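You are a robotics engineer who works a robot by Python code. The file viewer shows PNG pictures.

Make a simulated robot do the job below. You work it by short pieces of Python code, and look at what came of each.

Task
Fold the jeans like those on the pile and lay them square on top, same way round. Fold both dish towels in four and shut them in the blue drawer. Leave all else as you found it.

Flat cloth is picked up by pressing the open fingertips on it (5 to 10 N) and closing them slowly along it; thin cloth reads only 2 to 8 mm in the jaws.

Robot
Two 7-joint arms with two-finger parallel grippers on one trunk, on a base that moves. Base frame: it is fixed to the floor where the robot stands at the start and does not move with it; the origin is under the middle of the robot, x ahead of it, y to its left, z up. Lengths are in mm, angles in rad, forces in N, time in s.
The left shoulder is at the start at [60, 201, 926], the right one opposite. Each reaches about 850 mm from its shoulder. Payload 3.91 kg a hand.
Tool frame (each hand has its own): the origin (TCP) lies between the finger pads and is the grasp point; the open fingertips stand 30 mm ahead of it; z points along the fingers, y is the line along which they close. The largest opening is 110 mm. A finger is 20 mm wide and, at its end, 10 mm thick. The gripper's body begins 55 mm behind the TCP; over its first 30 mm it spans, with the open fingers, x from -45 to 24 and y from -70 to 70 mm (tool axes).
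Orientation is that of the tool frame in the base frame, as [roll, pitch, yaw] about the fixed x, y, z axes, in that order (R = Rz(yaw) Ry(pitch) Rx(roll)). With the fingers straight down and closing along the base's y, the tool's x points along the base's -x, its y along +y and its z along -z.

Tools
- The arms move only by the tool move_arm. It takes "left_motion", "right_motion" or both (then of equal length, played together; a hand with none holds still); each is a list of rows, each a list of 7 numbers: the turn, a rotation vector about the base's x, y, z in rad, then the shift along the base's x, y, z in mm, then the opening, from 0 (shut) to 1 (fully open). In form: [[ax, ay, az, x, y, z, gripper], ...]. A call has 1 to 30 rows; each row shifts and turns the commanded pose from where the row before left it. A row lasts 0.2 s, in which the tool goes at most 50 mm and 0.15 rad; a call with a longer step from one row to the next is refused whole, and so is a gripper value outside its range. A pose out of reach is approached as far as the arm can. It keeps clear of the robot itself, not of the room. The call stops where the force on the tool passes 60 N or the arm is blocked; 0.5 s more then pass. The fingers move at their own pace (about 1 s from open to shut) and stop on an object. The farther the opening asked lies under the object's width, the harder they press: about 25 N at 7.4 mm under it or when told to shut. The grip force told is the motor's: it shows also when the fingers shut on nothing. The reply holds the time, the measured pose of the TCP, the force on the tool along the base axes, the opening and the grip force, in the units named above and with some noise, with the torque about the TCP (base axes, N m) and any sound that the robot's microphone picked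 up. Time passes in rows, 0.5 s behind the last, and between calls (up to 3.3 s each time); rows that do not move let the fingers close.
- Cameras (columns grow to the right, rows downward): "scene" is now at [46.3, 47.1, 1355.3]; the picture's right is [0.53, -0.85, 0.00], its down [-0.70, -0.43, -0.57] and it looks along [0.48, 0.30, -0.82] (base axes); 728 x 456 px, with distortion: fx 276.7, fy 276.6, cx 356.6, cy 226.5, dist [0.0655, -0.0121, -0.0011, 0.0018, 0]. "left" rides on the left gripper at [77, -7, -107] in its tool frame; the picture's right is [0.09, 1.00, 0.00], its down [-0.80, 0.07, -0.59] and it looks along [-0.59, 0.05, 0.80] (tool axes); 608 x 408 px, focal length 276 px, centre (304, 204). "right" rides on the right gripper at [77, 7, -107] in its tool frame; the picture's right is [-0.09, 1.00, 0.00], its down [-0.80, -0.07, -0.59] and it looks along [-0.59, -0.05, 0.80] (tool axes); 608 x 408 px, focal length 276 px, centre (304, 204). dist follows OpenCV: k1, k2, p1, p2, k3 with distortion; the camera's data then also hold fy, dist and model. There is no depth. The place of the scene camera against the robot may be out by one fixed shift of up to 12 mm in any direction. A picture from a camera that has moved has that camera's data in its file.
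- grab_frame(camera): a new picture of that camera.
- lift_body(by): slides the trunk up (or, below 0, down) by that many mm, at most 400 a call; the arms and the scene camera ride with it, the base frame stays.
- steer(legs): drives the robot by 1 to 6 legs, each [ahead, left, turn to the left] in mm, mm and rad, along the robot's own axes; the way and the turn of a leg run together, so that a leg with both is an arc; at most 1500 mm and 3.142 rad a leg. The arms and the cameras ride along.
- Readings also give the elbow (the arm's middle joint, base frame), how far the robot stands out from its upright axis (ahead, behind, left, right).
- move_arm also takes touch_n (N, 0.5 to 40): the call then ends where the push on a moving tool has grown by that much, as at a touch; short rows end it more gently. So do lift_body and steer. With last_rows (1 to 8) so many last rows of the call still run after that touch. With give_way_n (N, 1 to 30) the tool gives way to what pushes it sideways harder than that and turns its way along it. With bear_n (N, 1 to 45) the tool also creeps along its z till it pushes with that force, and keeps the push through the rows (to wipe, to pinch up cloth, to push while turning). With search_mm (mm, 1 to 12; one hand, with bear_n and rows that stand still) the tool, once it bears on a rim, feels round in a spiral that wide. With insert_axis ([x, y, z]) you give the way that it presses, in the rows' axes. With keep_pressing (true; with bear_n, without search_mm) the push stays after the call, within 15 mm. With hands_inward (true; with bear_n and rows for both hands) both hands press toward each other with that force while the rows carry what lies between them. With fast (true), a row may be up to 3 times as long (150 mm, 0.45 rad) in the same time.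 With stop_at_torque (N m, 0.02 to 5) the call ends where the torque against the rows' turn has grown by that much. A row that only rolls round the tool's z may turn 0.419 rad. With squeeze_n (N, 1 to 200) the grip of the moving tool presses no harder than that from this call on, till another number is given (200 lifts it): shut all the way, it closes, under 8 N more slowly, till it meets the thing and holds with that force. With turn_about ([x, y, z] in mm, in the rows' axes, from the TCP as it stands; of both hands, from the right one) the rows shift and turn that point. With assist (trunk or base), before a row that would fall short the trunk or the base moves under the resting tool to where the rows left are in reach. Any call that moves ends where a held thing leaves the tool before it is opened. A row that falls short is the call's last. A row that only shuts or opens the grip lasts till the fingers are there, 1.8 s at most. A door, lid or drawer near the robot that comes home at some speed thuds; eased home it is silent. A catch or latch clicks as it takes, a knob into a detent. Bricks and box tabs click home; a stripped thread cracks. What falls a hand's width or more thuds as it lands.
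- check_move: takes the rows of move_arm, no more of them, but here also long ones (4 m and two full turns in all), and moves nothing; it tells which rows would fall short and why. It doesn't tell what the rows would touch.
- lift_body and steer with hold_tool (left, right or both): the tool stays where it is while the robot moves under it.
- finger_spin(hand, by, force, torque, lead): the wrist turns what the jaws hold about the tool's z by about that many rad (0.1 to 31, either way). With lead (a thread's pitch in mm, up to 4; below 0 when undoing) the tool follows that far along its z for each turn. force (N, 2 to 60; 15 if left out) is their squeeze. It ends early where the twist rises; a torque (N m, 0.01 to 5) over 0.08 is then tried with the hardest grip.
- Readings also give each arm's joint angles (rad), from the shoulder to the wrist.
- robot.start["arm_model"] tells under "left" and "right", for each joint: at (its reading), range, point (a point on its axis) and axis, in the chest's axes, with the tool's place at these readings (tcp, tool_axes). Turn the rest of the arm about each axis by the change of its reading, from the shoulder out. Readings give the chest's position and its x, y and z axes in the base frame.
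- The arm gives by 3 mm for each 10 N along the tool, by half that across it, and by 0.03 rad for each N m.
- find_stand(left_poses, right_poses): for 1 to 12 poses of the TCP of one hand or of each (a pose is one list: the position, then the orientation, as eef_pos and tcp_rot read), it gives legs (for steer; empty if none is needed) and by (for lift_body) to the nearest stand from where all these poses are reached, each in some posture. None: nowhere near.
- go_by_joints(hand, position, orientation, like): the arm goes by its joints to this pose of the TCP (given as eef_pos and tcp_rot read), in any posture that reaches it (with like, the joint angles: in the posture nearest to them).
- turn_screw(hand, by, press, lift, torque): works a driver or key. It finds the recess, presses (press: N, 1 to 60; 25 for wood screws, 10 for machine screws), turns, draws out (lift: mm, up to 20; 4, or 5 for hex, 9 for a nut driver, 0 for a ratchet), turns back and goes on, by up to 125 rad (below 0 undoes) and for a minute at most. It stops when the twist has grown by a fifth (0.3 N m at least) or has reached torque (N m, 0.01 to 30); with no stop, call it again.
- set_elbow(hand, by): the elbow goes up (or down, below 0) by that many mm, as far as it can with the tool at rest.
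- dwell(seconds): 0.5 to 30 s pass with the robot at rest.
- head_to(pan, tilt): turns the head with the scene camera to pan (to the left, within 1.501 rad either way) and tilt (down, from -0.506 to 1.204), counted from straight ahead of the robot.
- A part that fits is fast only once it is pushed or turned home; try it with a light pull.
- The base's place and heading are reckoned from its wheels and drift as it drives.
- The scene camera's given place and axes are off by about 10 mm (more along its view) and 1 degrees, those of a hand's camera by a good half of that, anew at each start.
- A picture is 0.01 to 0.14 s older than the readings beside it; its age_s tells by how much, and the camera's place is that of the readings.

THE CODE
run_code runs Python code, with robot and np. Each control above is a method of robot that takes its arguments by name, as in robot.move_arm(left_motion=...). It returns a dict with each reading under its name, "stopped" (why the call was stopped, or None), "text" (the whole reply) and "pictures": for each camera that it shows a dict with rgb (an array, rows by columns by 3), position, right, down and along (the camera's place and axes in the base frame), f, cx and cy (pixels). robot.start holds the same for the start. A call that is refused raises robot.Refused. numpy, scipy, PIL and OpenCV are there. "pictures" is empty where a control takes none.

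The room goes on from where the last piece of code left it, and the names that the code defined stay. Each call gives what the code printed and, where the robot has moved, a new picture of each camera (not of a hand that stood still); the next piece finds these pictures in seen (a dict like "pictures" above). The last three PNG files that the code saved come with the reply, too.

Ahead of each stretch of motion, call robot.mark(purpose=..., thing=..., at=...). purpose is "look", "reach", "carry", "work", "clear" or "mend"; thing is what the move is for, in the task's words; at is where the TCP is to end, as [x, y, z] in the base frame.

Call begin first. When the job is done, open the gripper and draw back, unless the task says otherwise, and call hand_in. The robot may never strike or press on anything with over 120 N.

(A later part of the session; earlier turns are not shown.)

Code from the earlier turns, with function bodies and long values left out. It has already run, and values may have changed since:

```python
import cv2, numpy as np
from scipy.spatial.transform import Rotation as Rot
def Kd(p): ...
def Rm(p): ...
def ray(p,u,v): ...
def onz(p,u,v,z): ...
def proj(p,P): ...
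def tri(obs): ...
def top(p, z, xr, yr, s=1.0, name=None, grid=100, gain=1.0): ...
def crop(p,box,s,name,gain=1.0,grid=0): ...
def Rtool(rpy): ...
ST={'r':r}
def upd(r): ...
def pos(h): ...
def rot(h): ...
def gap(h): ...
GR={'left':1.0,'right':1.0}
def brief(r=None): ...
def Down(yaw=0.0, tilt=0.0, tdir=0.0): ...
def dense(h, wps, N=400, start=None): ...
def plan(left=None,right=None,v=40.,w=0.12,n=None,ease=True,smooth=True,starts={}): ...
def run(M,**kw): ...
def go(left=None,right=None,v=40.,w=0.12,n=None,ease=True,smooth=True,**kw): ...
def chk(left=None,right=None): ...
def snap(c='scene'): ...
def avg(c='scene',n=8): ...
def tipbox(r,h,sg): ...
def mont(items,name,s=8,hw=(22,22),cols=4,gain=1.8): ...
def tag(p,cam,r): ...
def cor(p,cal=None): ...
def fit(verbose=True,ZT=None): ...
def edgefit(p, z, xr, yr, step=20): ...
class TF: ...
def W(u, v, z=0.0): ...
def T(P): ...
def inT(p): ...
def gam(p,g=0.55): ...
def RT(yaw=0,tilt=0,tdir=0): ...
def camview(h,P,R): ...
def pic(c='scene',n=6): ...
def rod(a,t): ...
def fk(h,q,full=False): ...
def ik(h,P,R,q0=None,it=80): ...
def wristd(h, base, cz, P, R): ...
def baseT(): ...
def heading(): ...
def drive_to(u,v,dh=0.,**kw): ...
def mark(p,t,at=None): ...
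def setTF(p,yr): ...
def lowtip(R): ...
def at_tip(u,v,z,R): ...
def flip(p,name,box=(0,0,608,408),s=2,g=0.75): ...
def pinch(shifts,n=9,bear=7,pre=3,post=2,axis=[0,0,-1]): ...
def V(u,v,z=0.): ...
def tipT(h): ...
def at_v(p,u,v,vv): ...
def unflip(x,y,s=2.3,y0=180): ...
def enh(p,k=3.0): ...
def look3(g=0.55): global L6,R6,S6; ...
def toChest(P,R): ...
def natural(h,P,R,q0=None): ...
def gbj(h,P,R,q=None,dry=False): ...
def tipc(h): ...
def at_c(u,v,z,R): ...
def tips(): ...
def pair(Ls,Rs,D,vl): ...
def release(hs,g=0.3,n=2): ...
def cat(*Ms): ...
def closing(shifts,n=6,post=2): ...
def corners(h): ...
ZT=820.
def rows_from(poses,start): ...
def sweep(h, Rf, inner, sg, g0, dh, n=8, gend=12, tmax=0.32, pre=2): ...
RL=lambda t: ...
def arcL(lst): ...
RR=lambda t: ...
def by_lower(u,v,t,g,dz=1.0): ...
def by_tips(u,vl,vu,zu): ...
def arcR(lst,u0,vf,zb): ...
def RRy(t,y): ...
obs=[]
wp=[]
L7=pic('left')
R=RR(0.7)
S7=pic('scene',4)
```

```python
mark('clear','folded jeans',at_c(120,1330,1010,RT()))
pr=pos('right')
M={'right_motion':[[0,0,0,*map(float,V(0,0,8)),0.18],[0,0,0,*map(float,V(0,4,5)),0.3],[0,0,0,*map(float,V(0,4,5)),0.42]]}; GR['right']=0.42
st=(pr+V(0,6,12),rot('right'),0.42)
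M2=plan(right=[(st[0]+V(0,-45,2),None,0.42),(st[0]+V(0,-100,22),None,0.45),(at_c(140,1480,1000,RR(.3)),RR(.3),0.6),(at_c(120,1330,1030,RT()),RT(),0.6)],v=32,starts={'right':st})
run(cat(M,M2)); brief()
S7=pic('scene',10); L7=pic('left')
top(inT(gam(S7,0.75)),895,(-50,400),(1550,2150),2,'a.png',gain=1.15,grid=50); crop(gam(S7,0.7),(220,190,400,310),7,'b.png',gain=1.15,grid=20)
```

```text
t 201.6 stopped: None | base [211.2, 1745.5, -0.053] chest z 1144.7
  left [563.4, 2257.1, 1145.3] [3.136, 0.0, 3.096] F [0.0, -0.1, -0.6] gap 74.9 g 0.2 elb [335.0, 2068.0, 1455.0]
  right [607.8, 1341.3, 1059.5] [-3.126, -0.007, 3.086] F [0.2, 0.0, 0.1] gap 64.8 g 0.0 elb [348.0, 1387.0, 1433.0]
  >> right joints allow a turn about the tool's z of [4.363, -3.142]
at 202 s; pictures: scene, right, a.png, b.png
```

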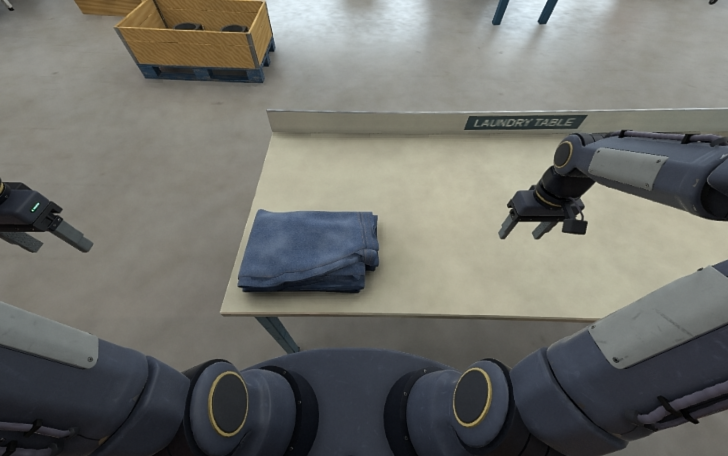

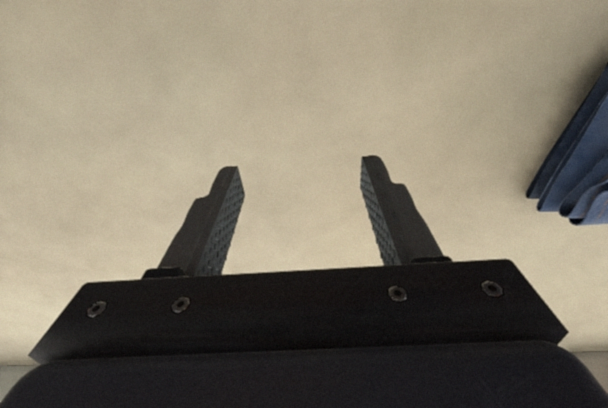

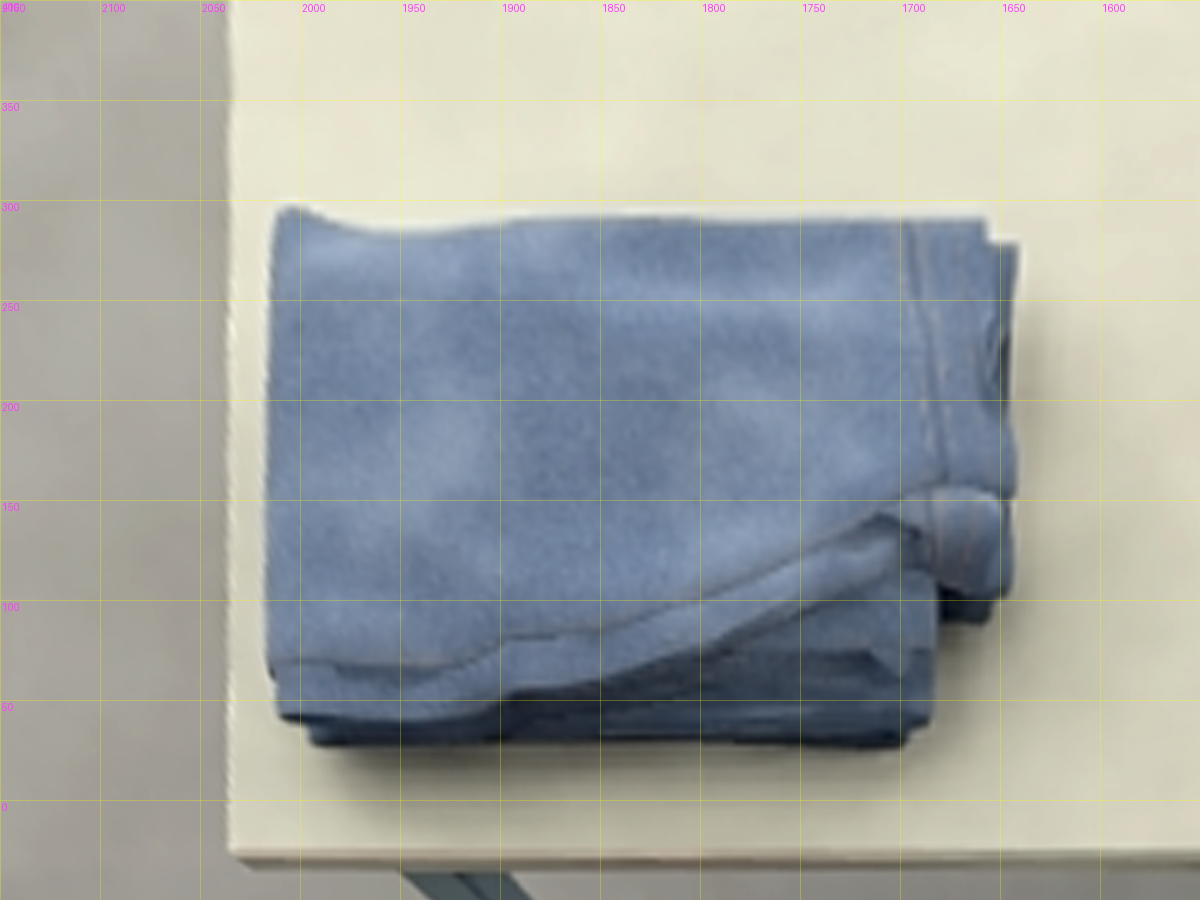

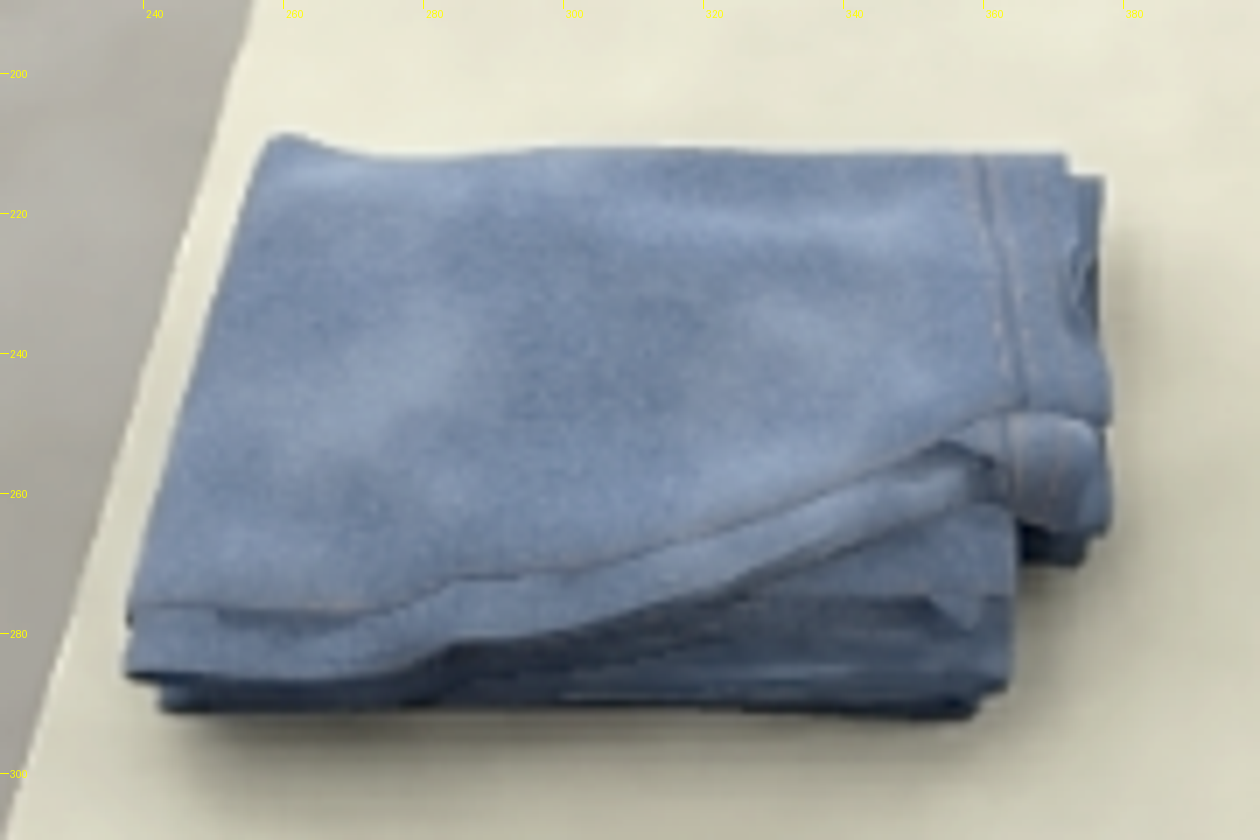

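```python
mark('reach','dish towels')
drive_to(-265,440); brief(); print(baseT())
S8=pic('scene',20); setTF(S8,(100,900)); 
s8=inT(S8); print(onz(s8,*proj(s8,[0,0,ZT])[0],ZT))
top(inT(gam(S8,0.8)),ZT+20,(-50,720),(-50,700),1.3,'a.png',gain=1.1,grid=50)
c=proj(s8,[350,340,840])[0].astype(int); crop(gam(S8,0.8),(c[0]-75,c[1]-65,c[0]+75,c[1]+85),7,'b.png',gain=1.1,grid=10)
```

```text
t 207.9 stopped: None | base [181.5, 543.6, -0.056] chest z 1144.7
  left [533.2, 1051.7, 1145.1] [3.136, 0.0, 3.094] F [-0.1, -0.2, -0.6] gap 74.9 g 0.1 elb [305.0, 862.0, 1455.0]
  right [576.8, 135.9, 1059.7] [-3.126, -0.007, 3.086] F [-0.1, 0.4, 0.2] gap 64.8 g 0.1 elb [317.0, 181.0, 1433.0]
(array([-261.829,  509.646,    0.   ]), np.float64(0.0004209746702250605))
TF -0.04983783382845568 [423.814  20.      0.   ] 40 0.363099959619138
[  0.   0. 820.]
at 208 s; pictures: scene, right, left, a.png, b.png
```

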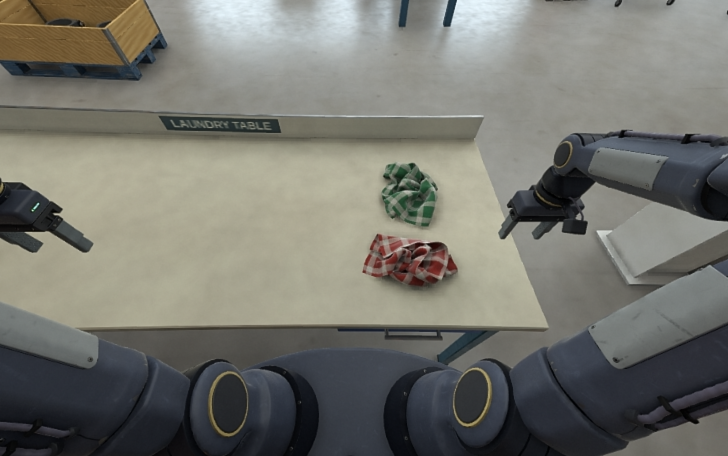

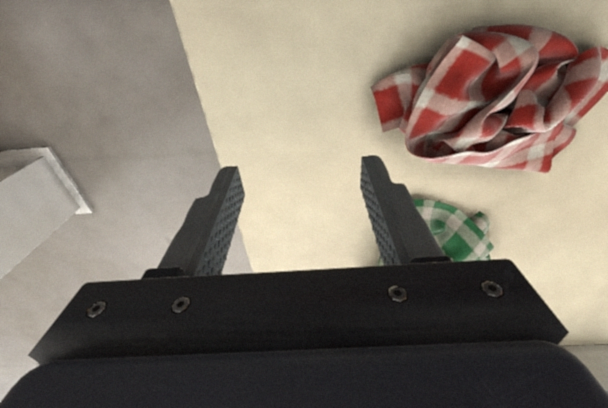

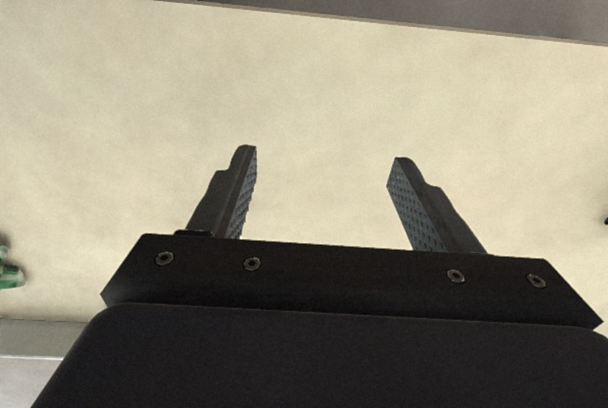

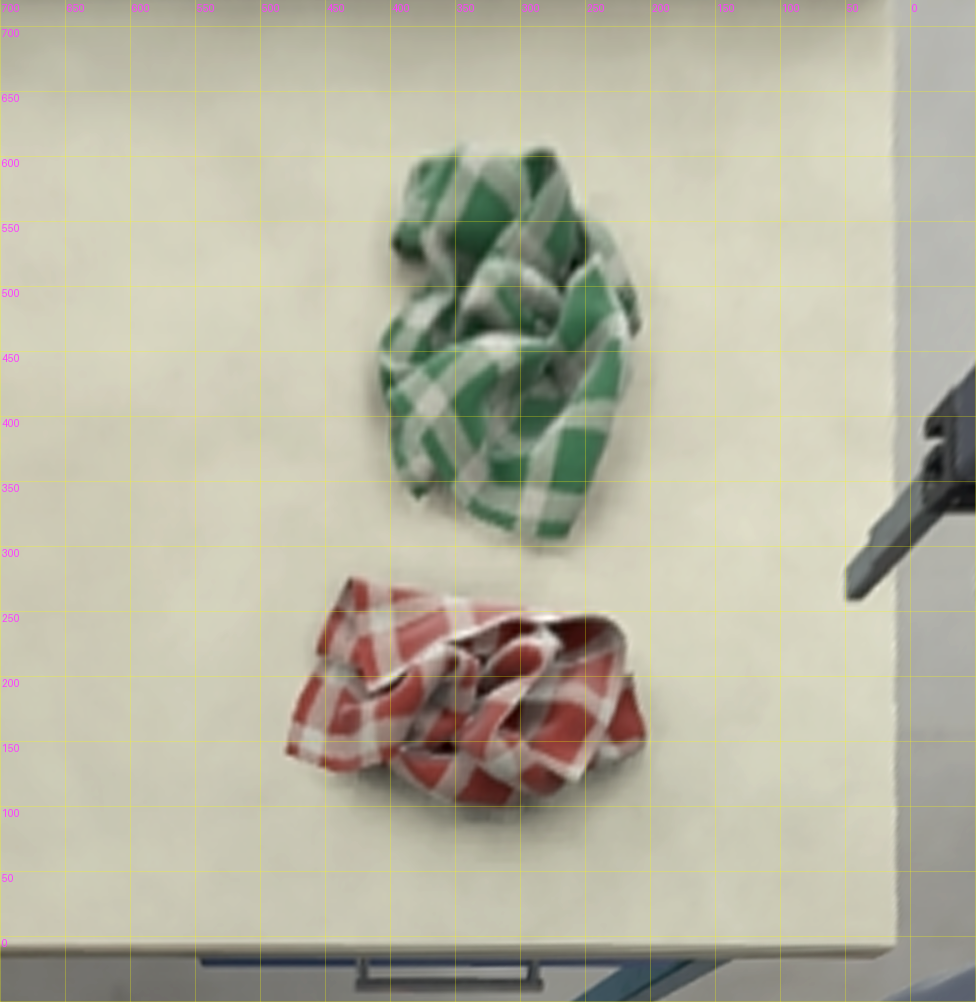

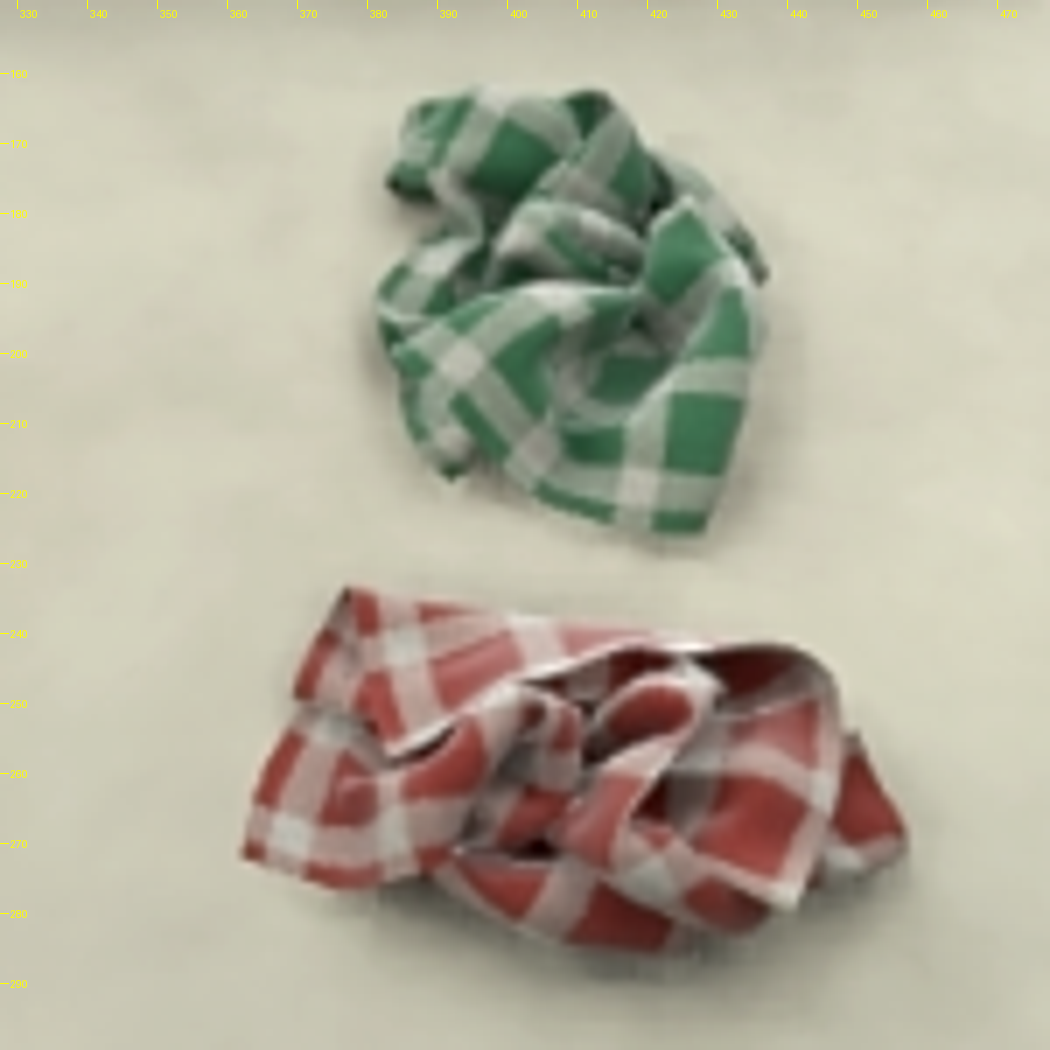

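```python
R8=pic('right',10); r8=inT(R8)
crop(gam(R8,0.8),(360,10,608,190),5.5,'a.png',gain=1.15,grid=10)
```

```text
at 208 s; pictures: a.png
```

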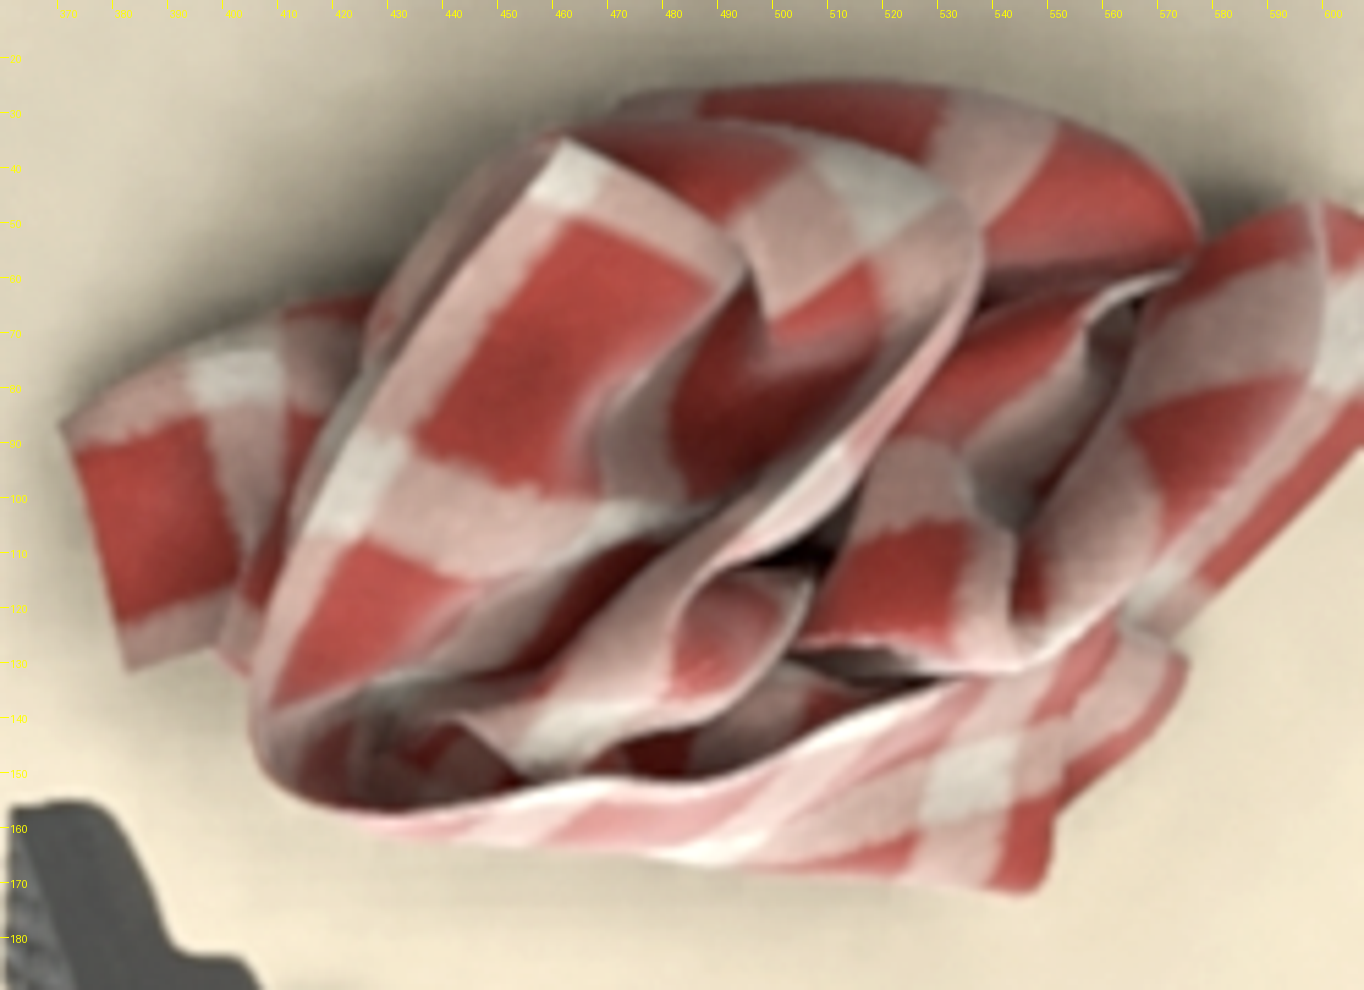

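```python
c=proj(s8,[190,340,850])[0].astype(int); crop(gam(S8,0.8),(355,225,465,292),13,'b.png',gain=1.15,grid=5)
def epi(p,u,v,q,zs=(830,845,860,875,890)): return [(z,proj(q,onz(p,u,v,z))[0].round(1).tolist()) for z in zs]
for n,uv in dict(C=(462.5,34.5),e1=(422,97),e2=(495,57),e3=(406,145),e4=(468,152),D=(371,87),e5=(535,133),far=(548,172)).items(): print(n,epi(r8,*uv,s8))
```

```text
C [(830, [429.6, 283.7]), (845, [433.4, 282.2]), (860, [437.3, 280.6]), (875, [441.4, 278.9]), (890, [445.6, 277.2])]
e1 [(830, [436.9, 265.3]), (845, [440.4, 264.3]), (860, [443.9, 263.3]), (875, [447.7, 262.3]), (890, [451.5, 261.2])]
e2 [(830, [414.8, 275.9]), (845, [418.9, 274.6]), (860, [423.2, 273.3]), (875, [427.7, 271.9]), (890, [432.3, 270.4])]
e3 [(830, [437.2, 248.4]), (845, [440.5, 247.9]), (860, [443.9, 247.4]), (875, [447.5, 246.9]), (890, [451.3, 246.4])]
e4 [(830, [410.5, 243.7]), (845, [414.4, 243.4]), (860, [418.5, 243.0]), (875, [422.8, 242.6]), (890, [427.3, 242.3])]
D [(830, [458.0, 270.3]), (845, [461.0, 269.2]), (860, [464.0, 268.1]), (875, [467.1, 266.9]), (890, [470.4, 265.6])]
e5 [(830, [387.0, 248.9]), (845, [391.6, 248.4]), (860, [396.4, 247.9]), (875, [401.4, 247.4]), (890, [406.6, 246.8])]
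far [(830, [373.7, 233.3]), (845, [378.5, 233.2]), (860, [383.5, 233.1]), (875, [388.7, 233.1]), (890, [394.2, 233.0])]
at 208 s; pictures: b.png
```

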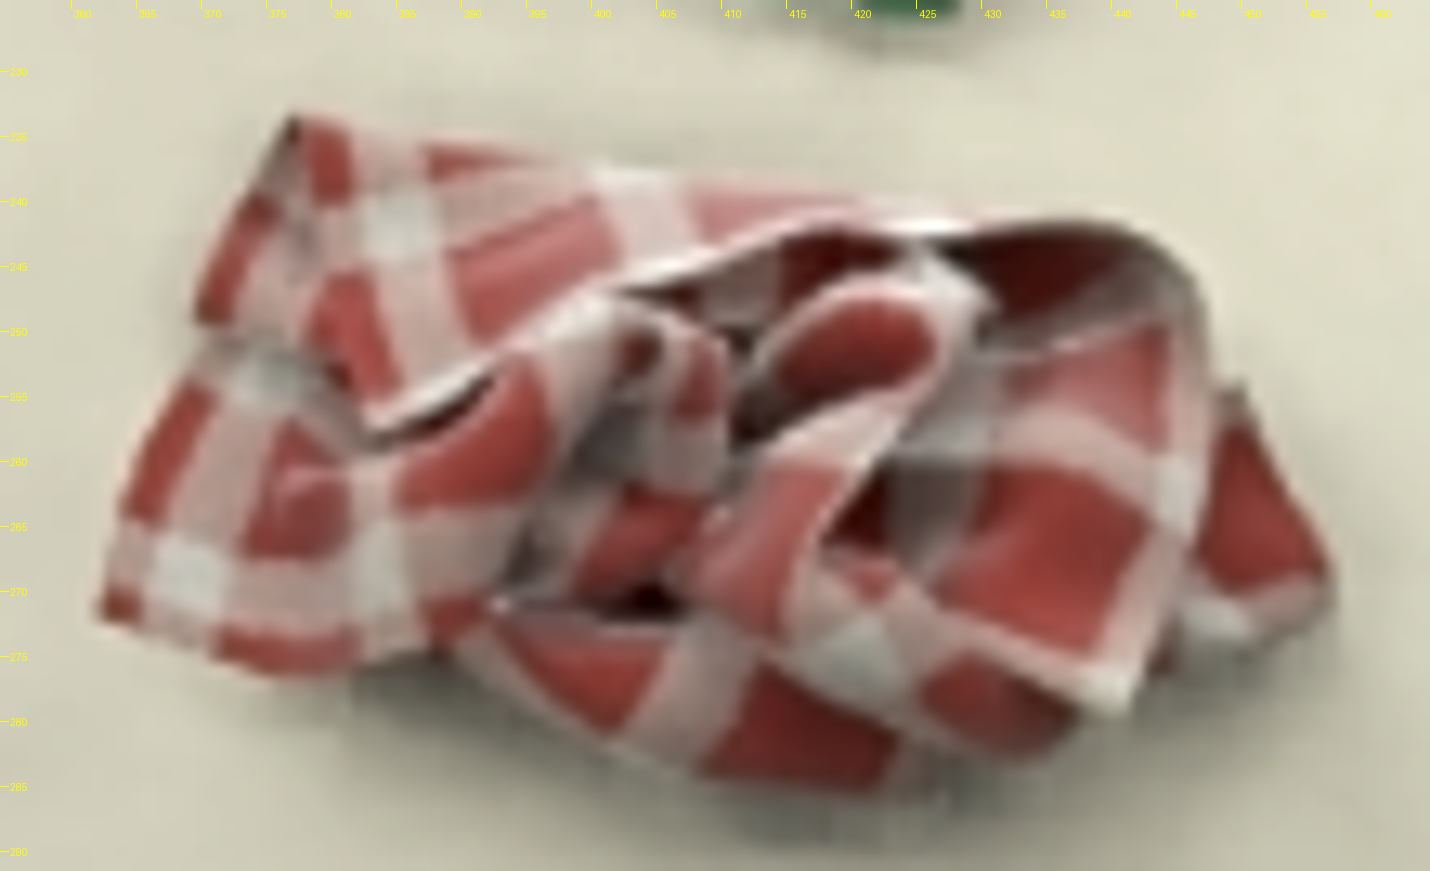

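```python
Rr=RT(-0.15,0.0,0); Rl=RT(0,0.1,-np.pi/2)
mark('reach','red dish towel, corner',at_c(195,415,860,Rr))
go(right=[(at_c(165,330,975,Rr),Rr,0.6),(at_c(185,412,915,Rr),Rr,0.6)],left=[(at_c(110,800,1020,Rl),Rl,0.55),(at_c(135,660,945,Rl),Rl,0.5)],v=40); brief()
S9=pic(); R9=pic('right'); L9=pic('left'); s9,r9,l9=inT(S9),inT(R9),inT(L9)
crop(gam(R9,0.8),(150,0,480,260),4,'a.png',gain=1.15,grid=10)
crop(gam(L9,0.8),(0,0,200,220),4.5,'b.png',gain=1.15,grid=10)
```

```text
t 211.6 stopped: None | base [181.5, 543.6, -0.056] chest z 1144.1
  left [591.9, 676.1, 974.5] [-3.037, 0.003, 3.096] F [-0.3, 0.0, -0.7] gap 55.8 g 0.1 elb [426.0, 780.0, 1432.0]
  right [628.9, 422.1, 944.6] [-3.14, -0.002, 2.944] F [-0.1, 0.4, -0.1] gap 64.8 g 0.0 elb [467.0, 284.0, 1381.0]
  >> left joints allow a turn about the tool's z of [4.014, -3.84]
  >> right joints allow a turn about the tool's z of [3.491, -4.363]
at 212 s; pictures: scene, right, left, a.png, b.png
```

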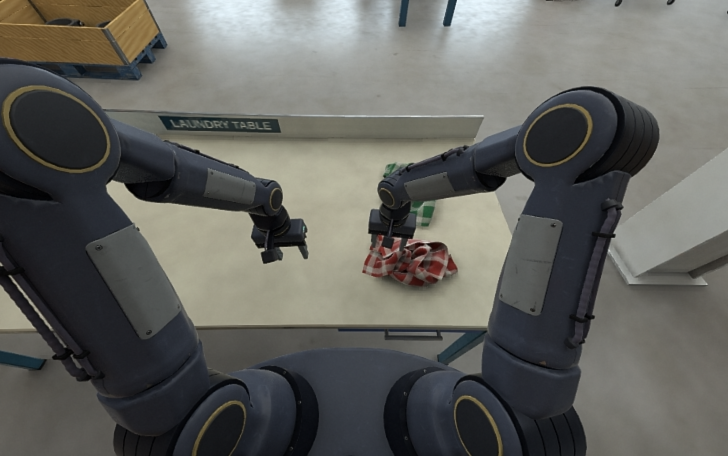

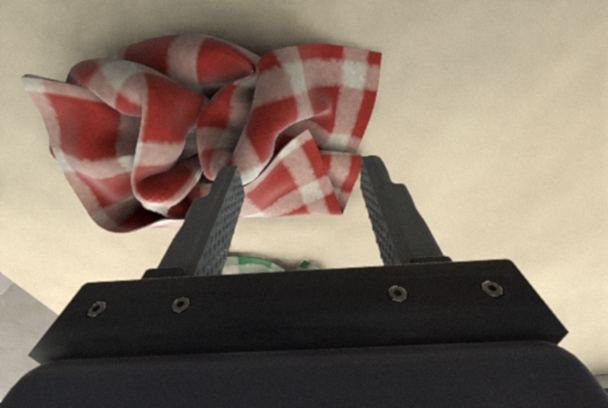

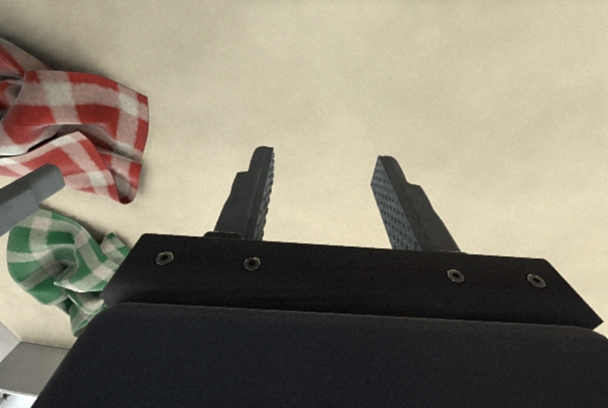

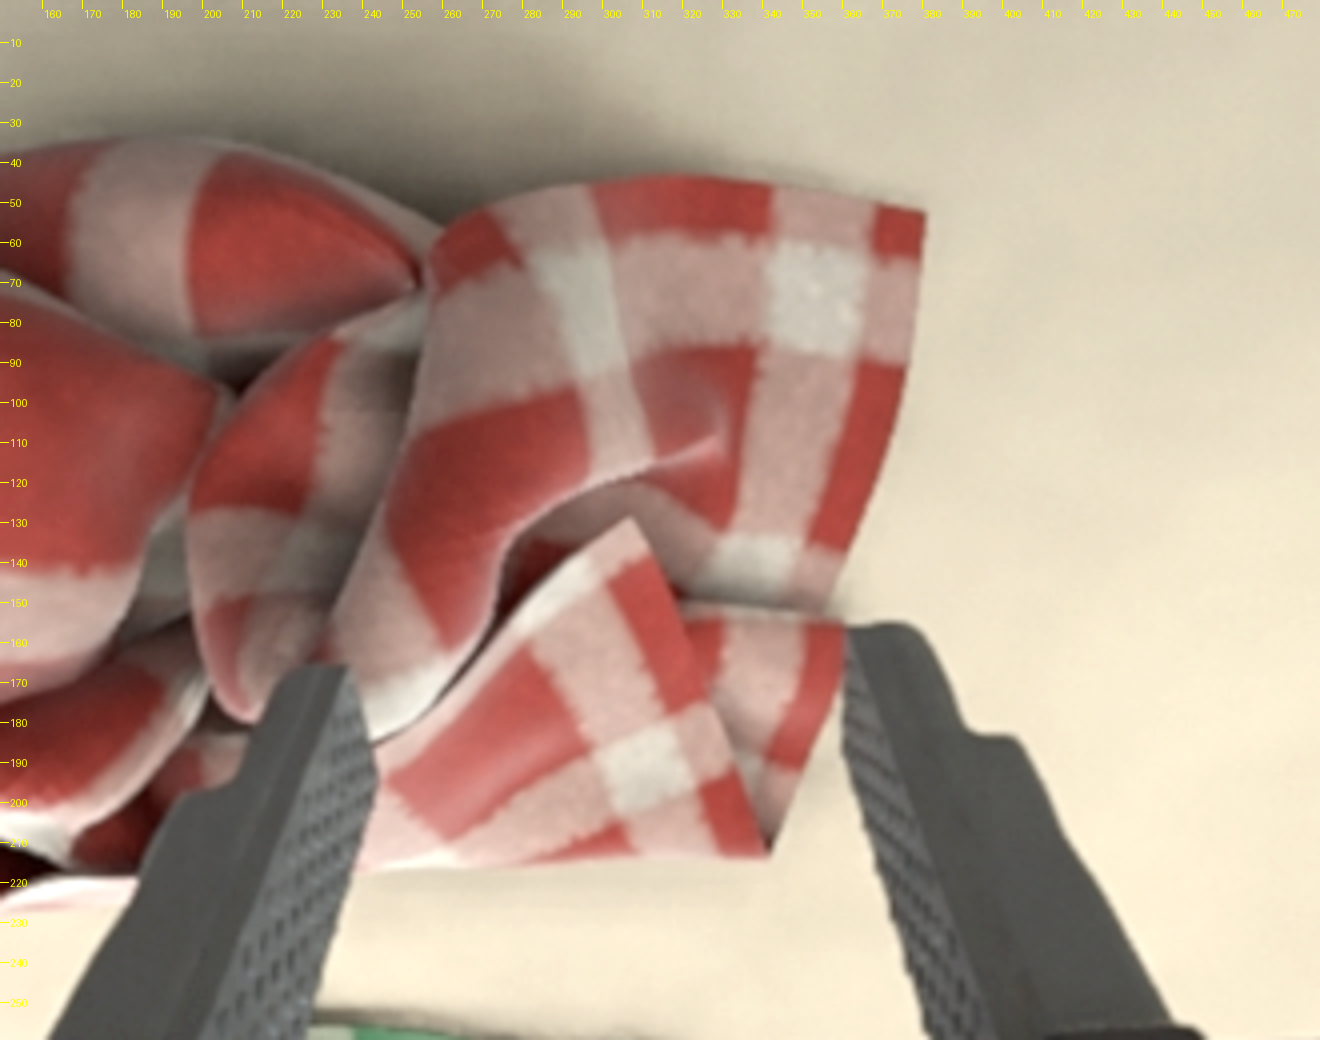

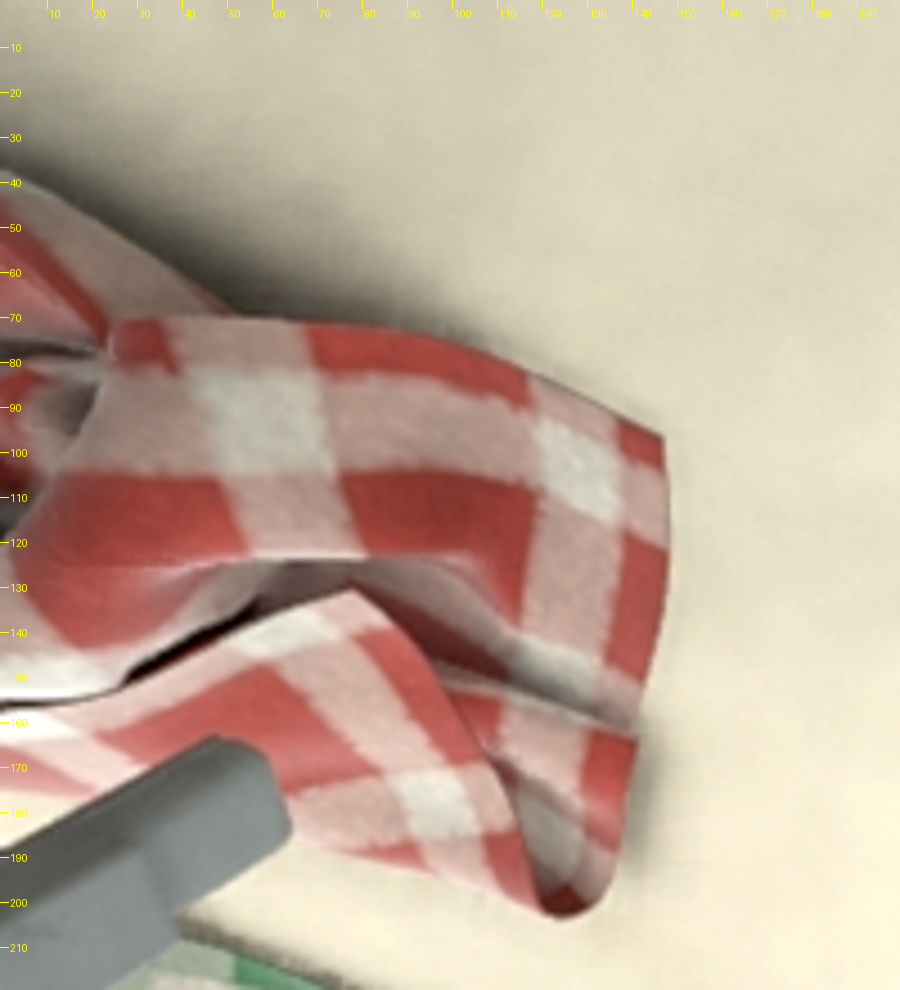

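```python
pts=dict(A=((381,52),(147,96.5)),Ax=((353,74),(128,104)),Ax2=((338,142),(122,149)),Ax3=((292,76),(58,92)),B=((307,128.5),(78,130.5)),Bx=((286,147),(62,140)),Bx2=((311,191),(96,178)),Be1=((324.5,175),(107,168)),Be0=((311,137),(84,136)),step=((360,155),(141,163.5)),ridge=((312,117),(81,123)),Aedge=((342,45),(117,82)),Aedge2=((297,45),(67,70.5)),Aedge3=((376,91),(148,122)))
for n,(a,b) in pts.items():
    X,e=tri([(r9,*a),(l9,*b)]); print(n,X.round(1),np.round(e,1))
```

```text
A [151.8 479.1 818.1] [0. 0.]
Ax [161.6 457.3 819.1] [0. 0.]
Ax2 [212.  437.7 822.8] [0.4 0.4]
Ax3 [147.3 414.6 848.3] [0.4 0.4]
B [185.1 416.1 845.7] [0.1 0.1]
Bx [195.4 397.5 849. ] [0.8 0.8]
Bx2 [246.1 406.2 837.7] [0.3 0.3]
Be1 [233.8 420.9 833.9] [0.5 0.5]
Be0 [192.6 417.3 843. ] [0.8 0.8]
step [228.6 454.8 822. ] [0.1 0.1]
ridge [177.5 421.4 844.5] [0.4 0.4]
Aedge [141.  452.1 818.8] [0.2 0.2]
Aedge2 [131.2 421.5 837.5] [0.3 0.3]
Aedge3 [178.3 473.5 818.2] [0.2 0.2]
at 212 s; pictures: none, as the robot has not moved
```

```python
Rb=RT(0.08,0.45,-np.pi/2+0.08)
def by_plus(P,R,g): return (np.array(P)-R.apply([0,g/2,30]),R,g/110)
def by_minus(P,R,g): return (np.array(P)-R.apply([0,-g/2,30]),R,g/110)
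mark('reach','red dish towel, corner',by_plus(W(211,428,830.5),Rb,40)[0])
go(right=[by_plus(W(208,436,875),Rb,42),by_plus(W(211,431,845),Rb,40),by_plus(W(211,428,830.5),Rb,40)],left=[(at_c(120,690,950,Rl),),(at_c(115,705,950,Rl),),(at_c(115,710,950,Rl),)],v=20)
print(corners('right')); R9=pic('right',3); crop(gam(R9,0.8),(150,0,480,260),3,'a.png',gain=1.15,grid=10)
```

```text
{'+': [array([220.9, 428.1, 830.6]), array([201. , 426.6, 830.6]), array([220.2, 437.1, 826.3]), array([200.3, 435.6, 826.3])], '-': [array([223.6, 392.4, 848. ]), array([203.7, 390.9, 848. ]), array([224.3, 383.5, 852.3]), array([204.4, 381.9, 852.3])]}
at 215 s; pictures: scene, right, left, a.png
```

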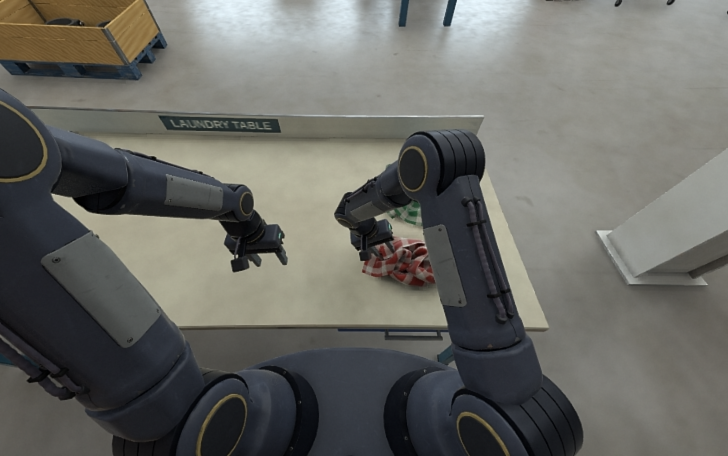

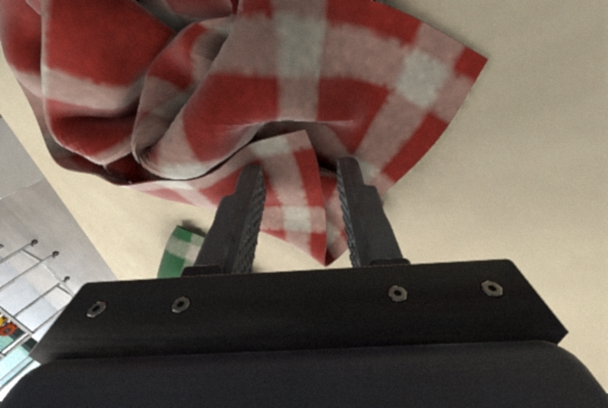

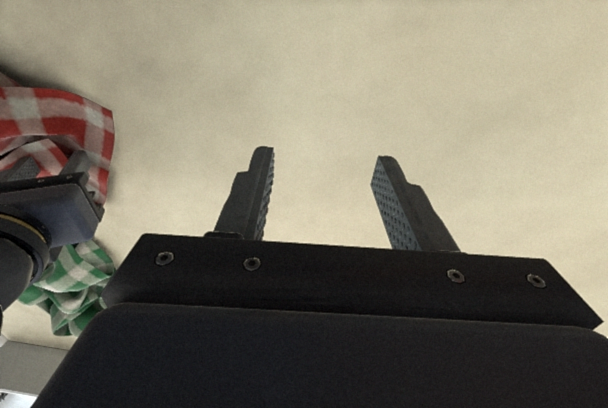

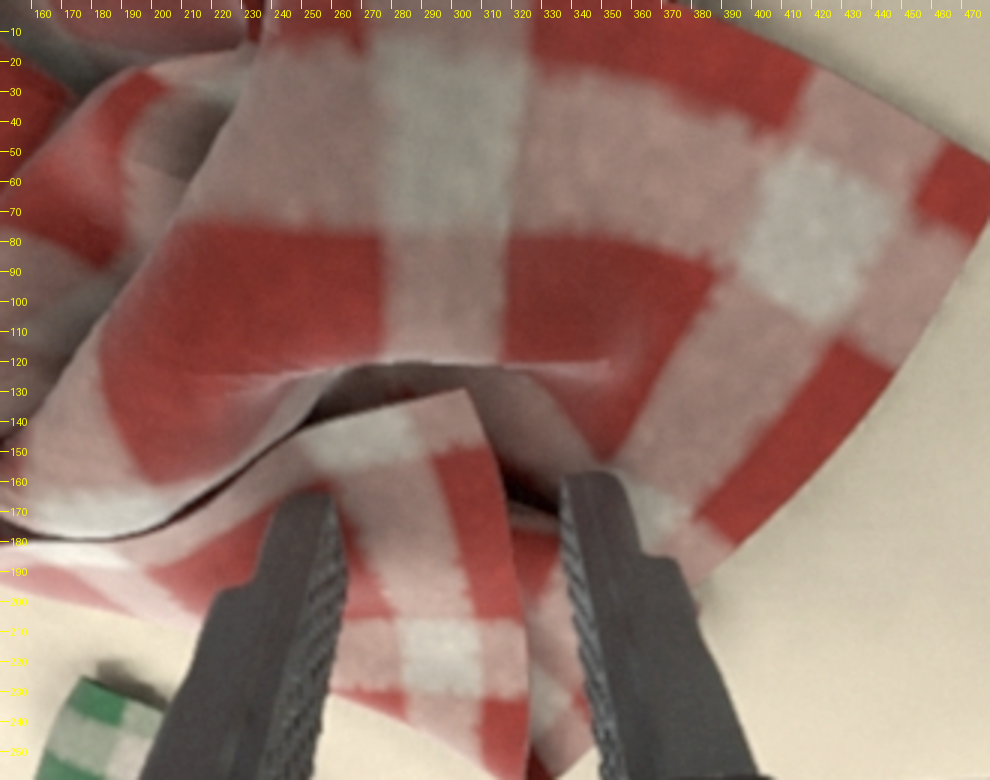

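```python
ps=[by_plus(W(211+0.08*(428-v),v,830.5),Rb,g) for v,g in [(423,34),(418,28),(414,21),(411,14),(409,7),(408,0),(408,0),(408,0)]]
mark('work','red dish towel, corner',ps[-1][0])
run({'right_motion':rows_from(ps,(pos('right'),rot('right')))}); tips()
R1=RT(0.3,0.1,-np.pi/2)
go(right=[(at_c(214,402,860,Rb),Rb,0),(at_c(225,370,915,R1),R1,0)],v=22); tips()
```

```text
left tip [114.772 710.068 950.264] gap 55.8 g 0.0 F [-0.2, -0.3, -0.9]
right tip [213.13  407.618 831.368] gap 2.2 g 6.0 F [-0.4, -0.5, 1.3]
left tip [114.807 709.369 950.464] gap 55.8 g 0.0 F [-0.1, -0.2, -0.5]
right tip [225.258 369.315 914.837] gap 2.1 g 5.5 F [0.0, 0.1, 0.1]
at 218 s; pictures: scene, right
```

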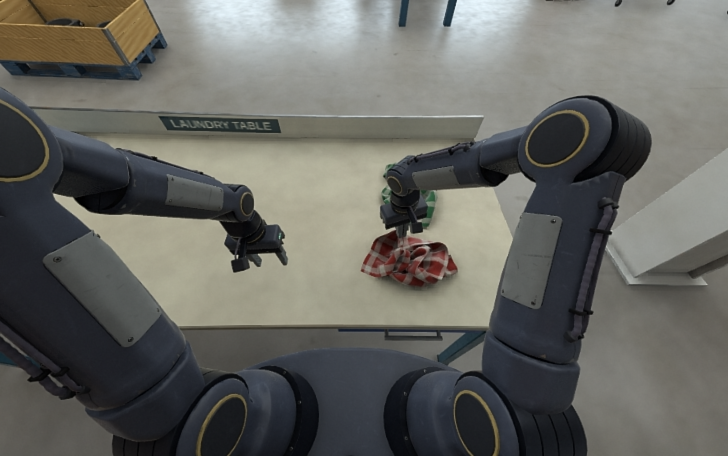

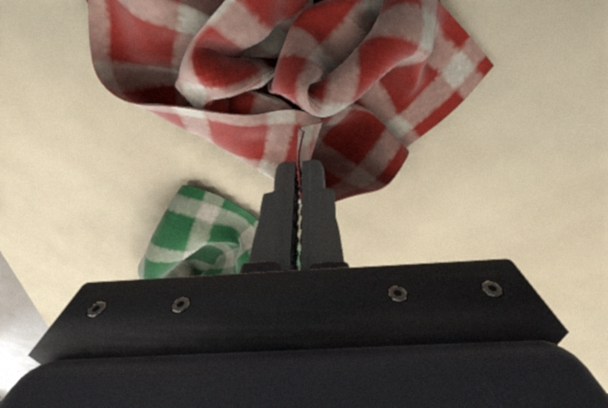

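```python
R9=pic('right',3); r9=inT(R9); A=onz(r9,493,66,819); print(A,onz(r9,409,148,822),onz(r9,440,2,825))
Rr=RT(np.pi/2,0.5,np.pi/2); Rl=RT(0,0.03,-np.pi/2)
mark('reach','red dish towel, corner',at_c(A[0]+15,A[1]-15,822,Rl))
go(right=[(at_c(228,362,920,RT(0.9,0.25,np.pi/2)),RT(0.9,0.25,np.pi/2),0),(at_c(228,355,922,Rr),Rr,0)],left=[(at_c(140,590,925,Rl),Rl,0.45),(at_c(A[0]+12,A[1]-2,868,Rl),Rl,0.42)],v=35,w=0.13); tips()
L9=pic('left',3); top(inT(gam(L9,0.8)),819,(80,280),(380,560),4,'a.png',gain=1.1,grid=20)
```

```text
[156.515 484.119 819.   ] [227.415 453.826 822.   ] [131.411 429.26  825.   ]
left tip [168.575 482.657 867.609] gap 45.9 g 0.1 F [-0.2, -0.2, -0.9]
right tip [227.849 355.732 921.658] gap 2.1 g 5.9 F [0.1, 0.3, 0.5]
at 222 s; pictures: scene, right, left, a.png
```

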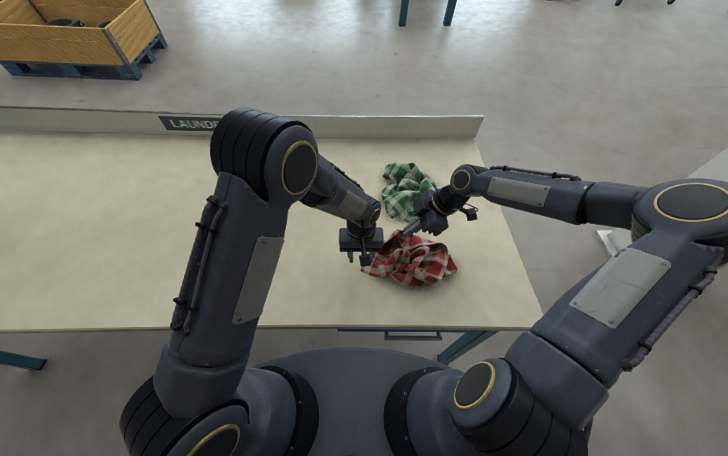

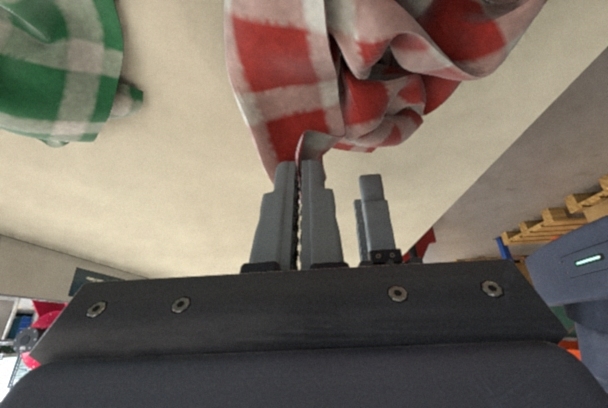

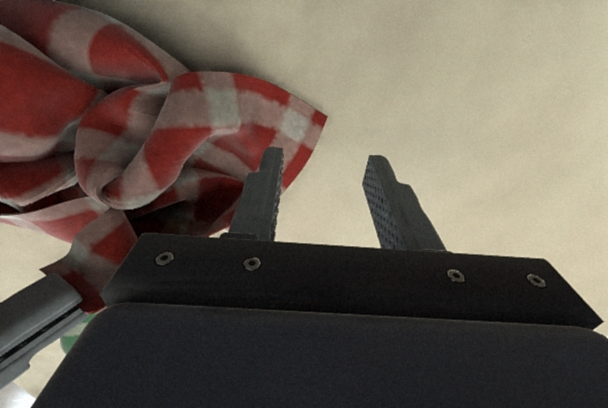

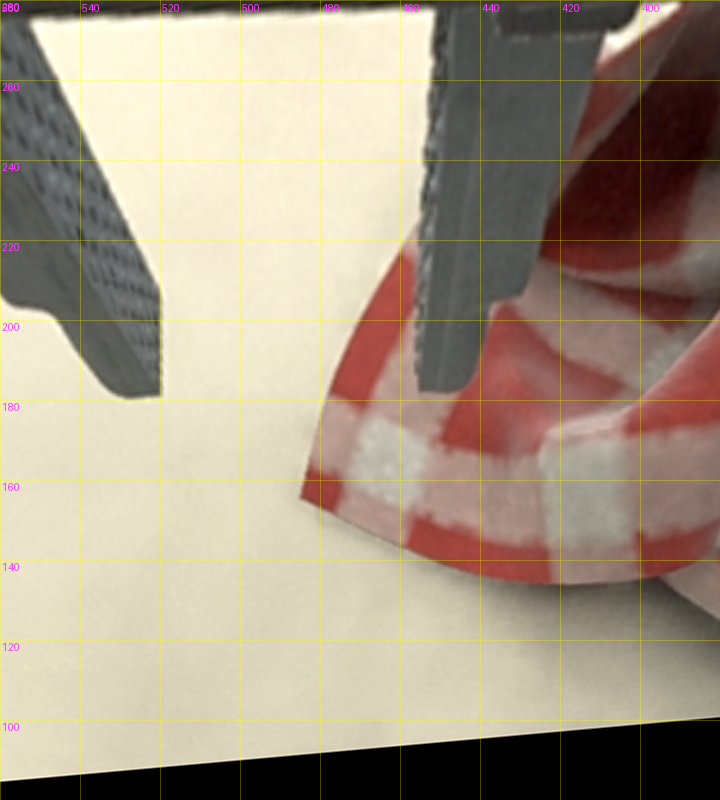

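```python
def table_pinch(h,edge,nin,yaw,inside=28,outside=9,dh=1.5,tmax=0.14,bear=6,lean=None,zin=None):
    # edge: (u,v) on the cloth's edge; nin: unit normal into the cloth; yaw: hand yaw whose closing line is along nin
    nin=np.array(nin,float)/np.linalg.norm(nin); az=np.arctan2(nin[1],nin[0])
    base=(lambda t:RT(yaw,t,az)) if lean is None else (lambda t:Rot.from_euler('z',TF.a)*Rot.from_rotvec(np.array([np.sin(az),-np.cos(az),0])*t)*Down(yaw,lean[0],lean[1]))
    R0=base(0); sg=1 if np.dot(R0.apply([0,1,0])[:2],V(*nin)[:2])>0 else -1
    g0=inside+outside; lift=0 if lean is None else 10*np.sin(lean[0])
    inner=W(edge[0]+nin[0]*inside,edge[1]+nin[1]*inside,ZT+dh+lift)
    R=base(np.arcsin(dh/(g0+10))); P=inner-R.apply([0,sg*g0/2,30])
    return dict(h=h,P=P,R=R,g=g0/110,go=lambda:run({h+'_motion':sweep(h,base,inner,sg,g0,dh,n=6,gend=4,tmax=tmax,pre=2)},bear_n=bear,insert_axis=[0,0,-1]))
tp=table_pinch('left',(172,480),(-0.27,-0.96),-0.274)
go(left=[(tp['P']+[0,0,14],tp['R'],tp['g']),(tp['P']+[0,0,1],tp['R'],tp['g'])],v=16); print(corners('left'))
mark('work','red dish towel, corner',tp['P']); tp['go'](); tips()
```

```text
{'+': [array([184.2, 486.2, 821.5]), array([165. , 491.6, 821.6]), array([187. , 495.8, 821.2]), array([167.7, 501.3, 821.3])], '-': [array([174.1, 450.6, 822.6]), array([154.9, 456.1, 822.7]), array([171.4, 441. , 822.9]), array([152.2, 446.4, 823. ])]}
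left tip [165.4  454.26 821.07] gap 2.2 g 22.0 F [0.1, 0.9, 4.5]
right tip [227.659 355.522 921.658] gap 2.1 g 6.3 F [0.2, 0.3, 0.6]
at 226 s; pictures: scene, left
```

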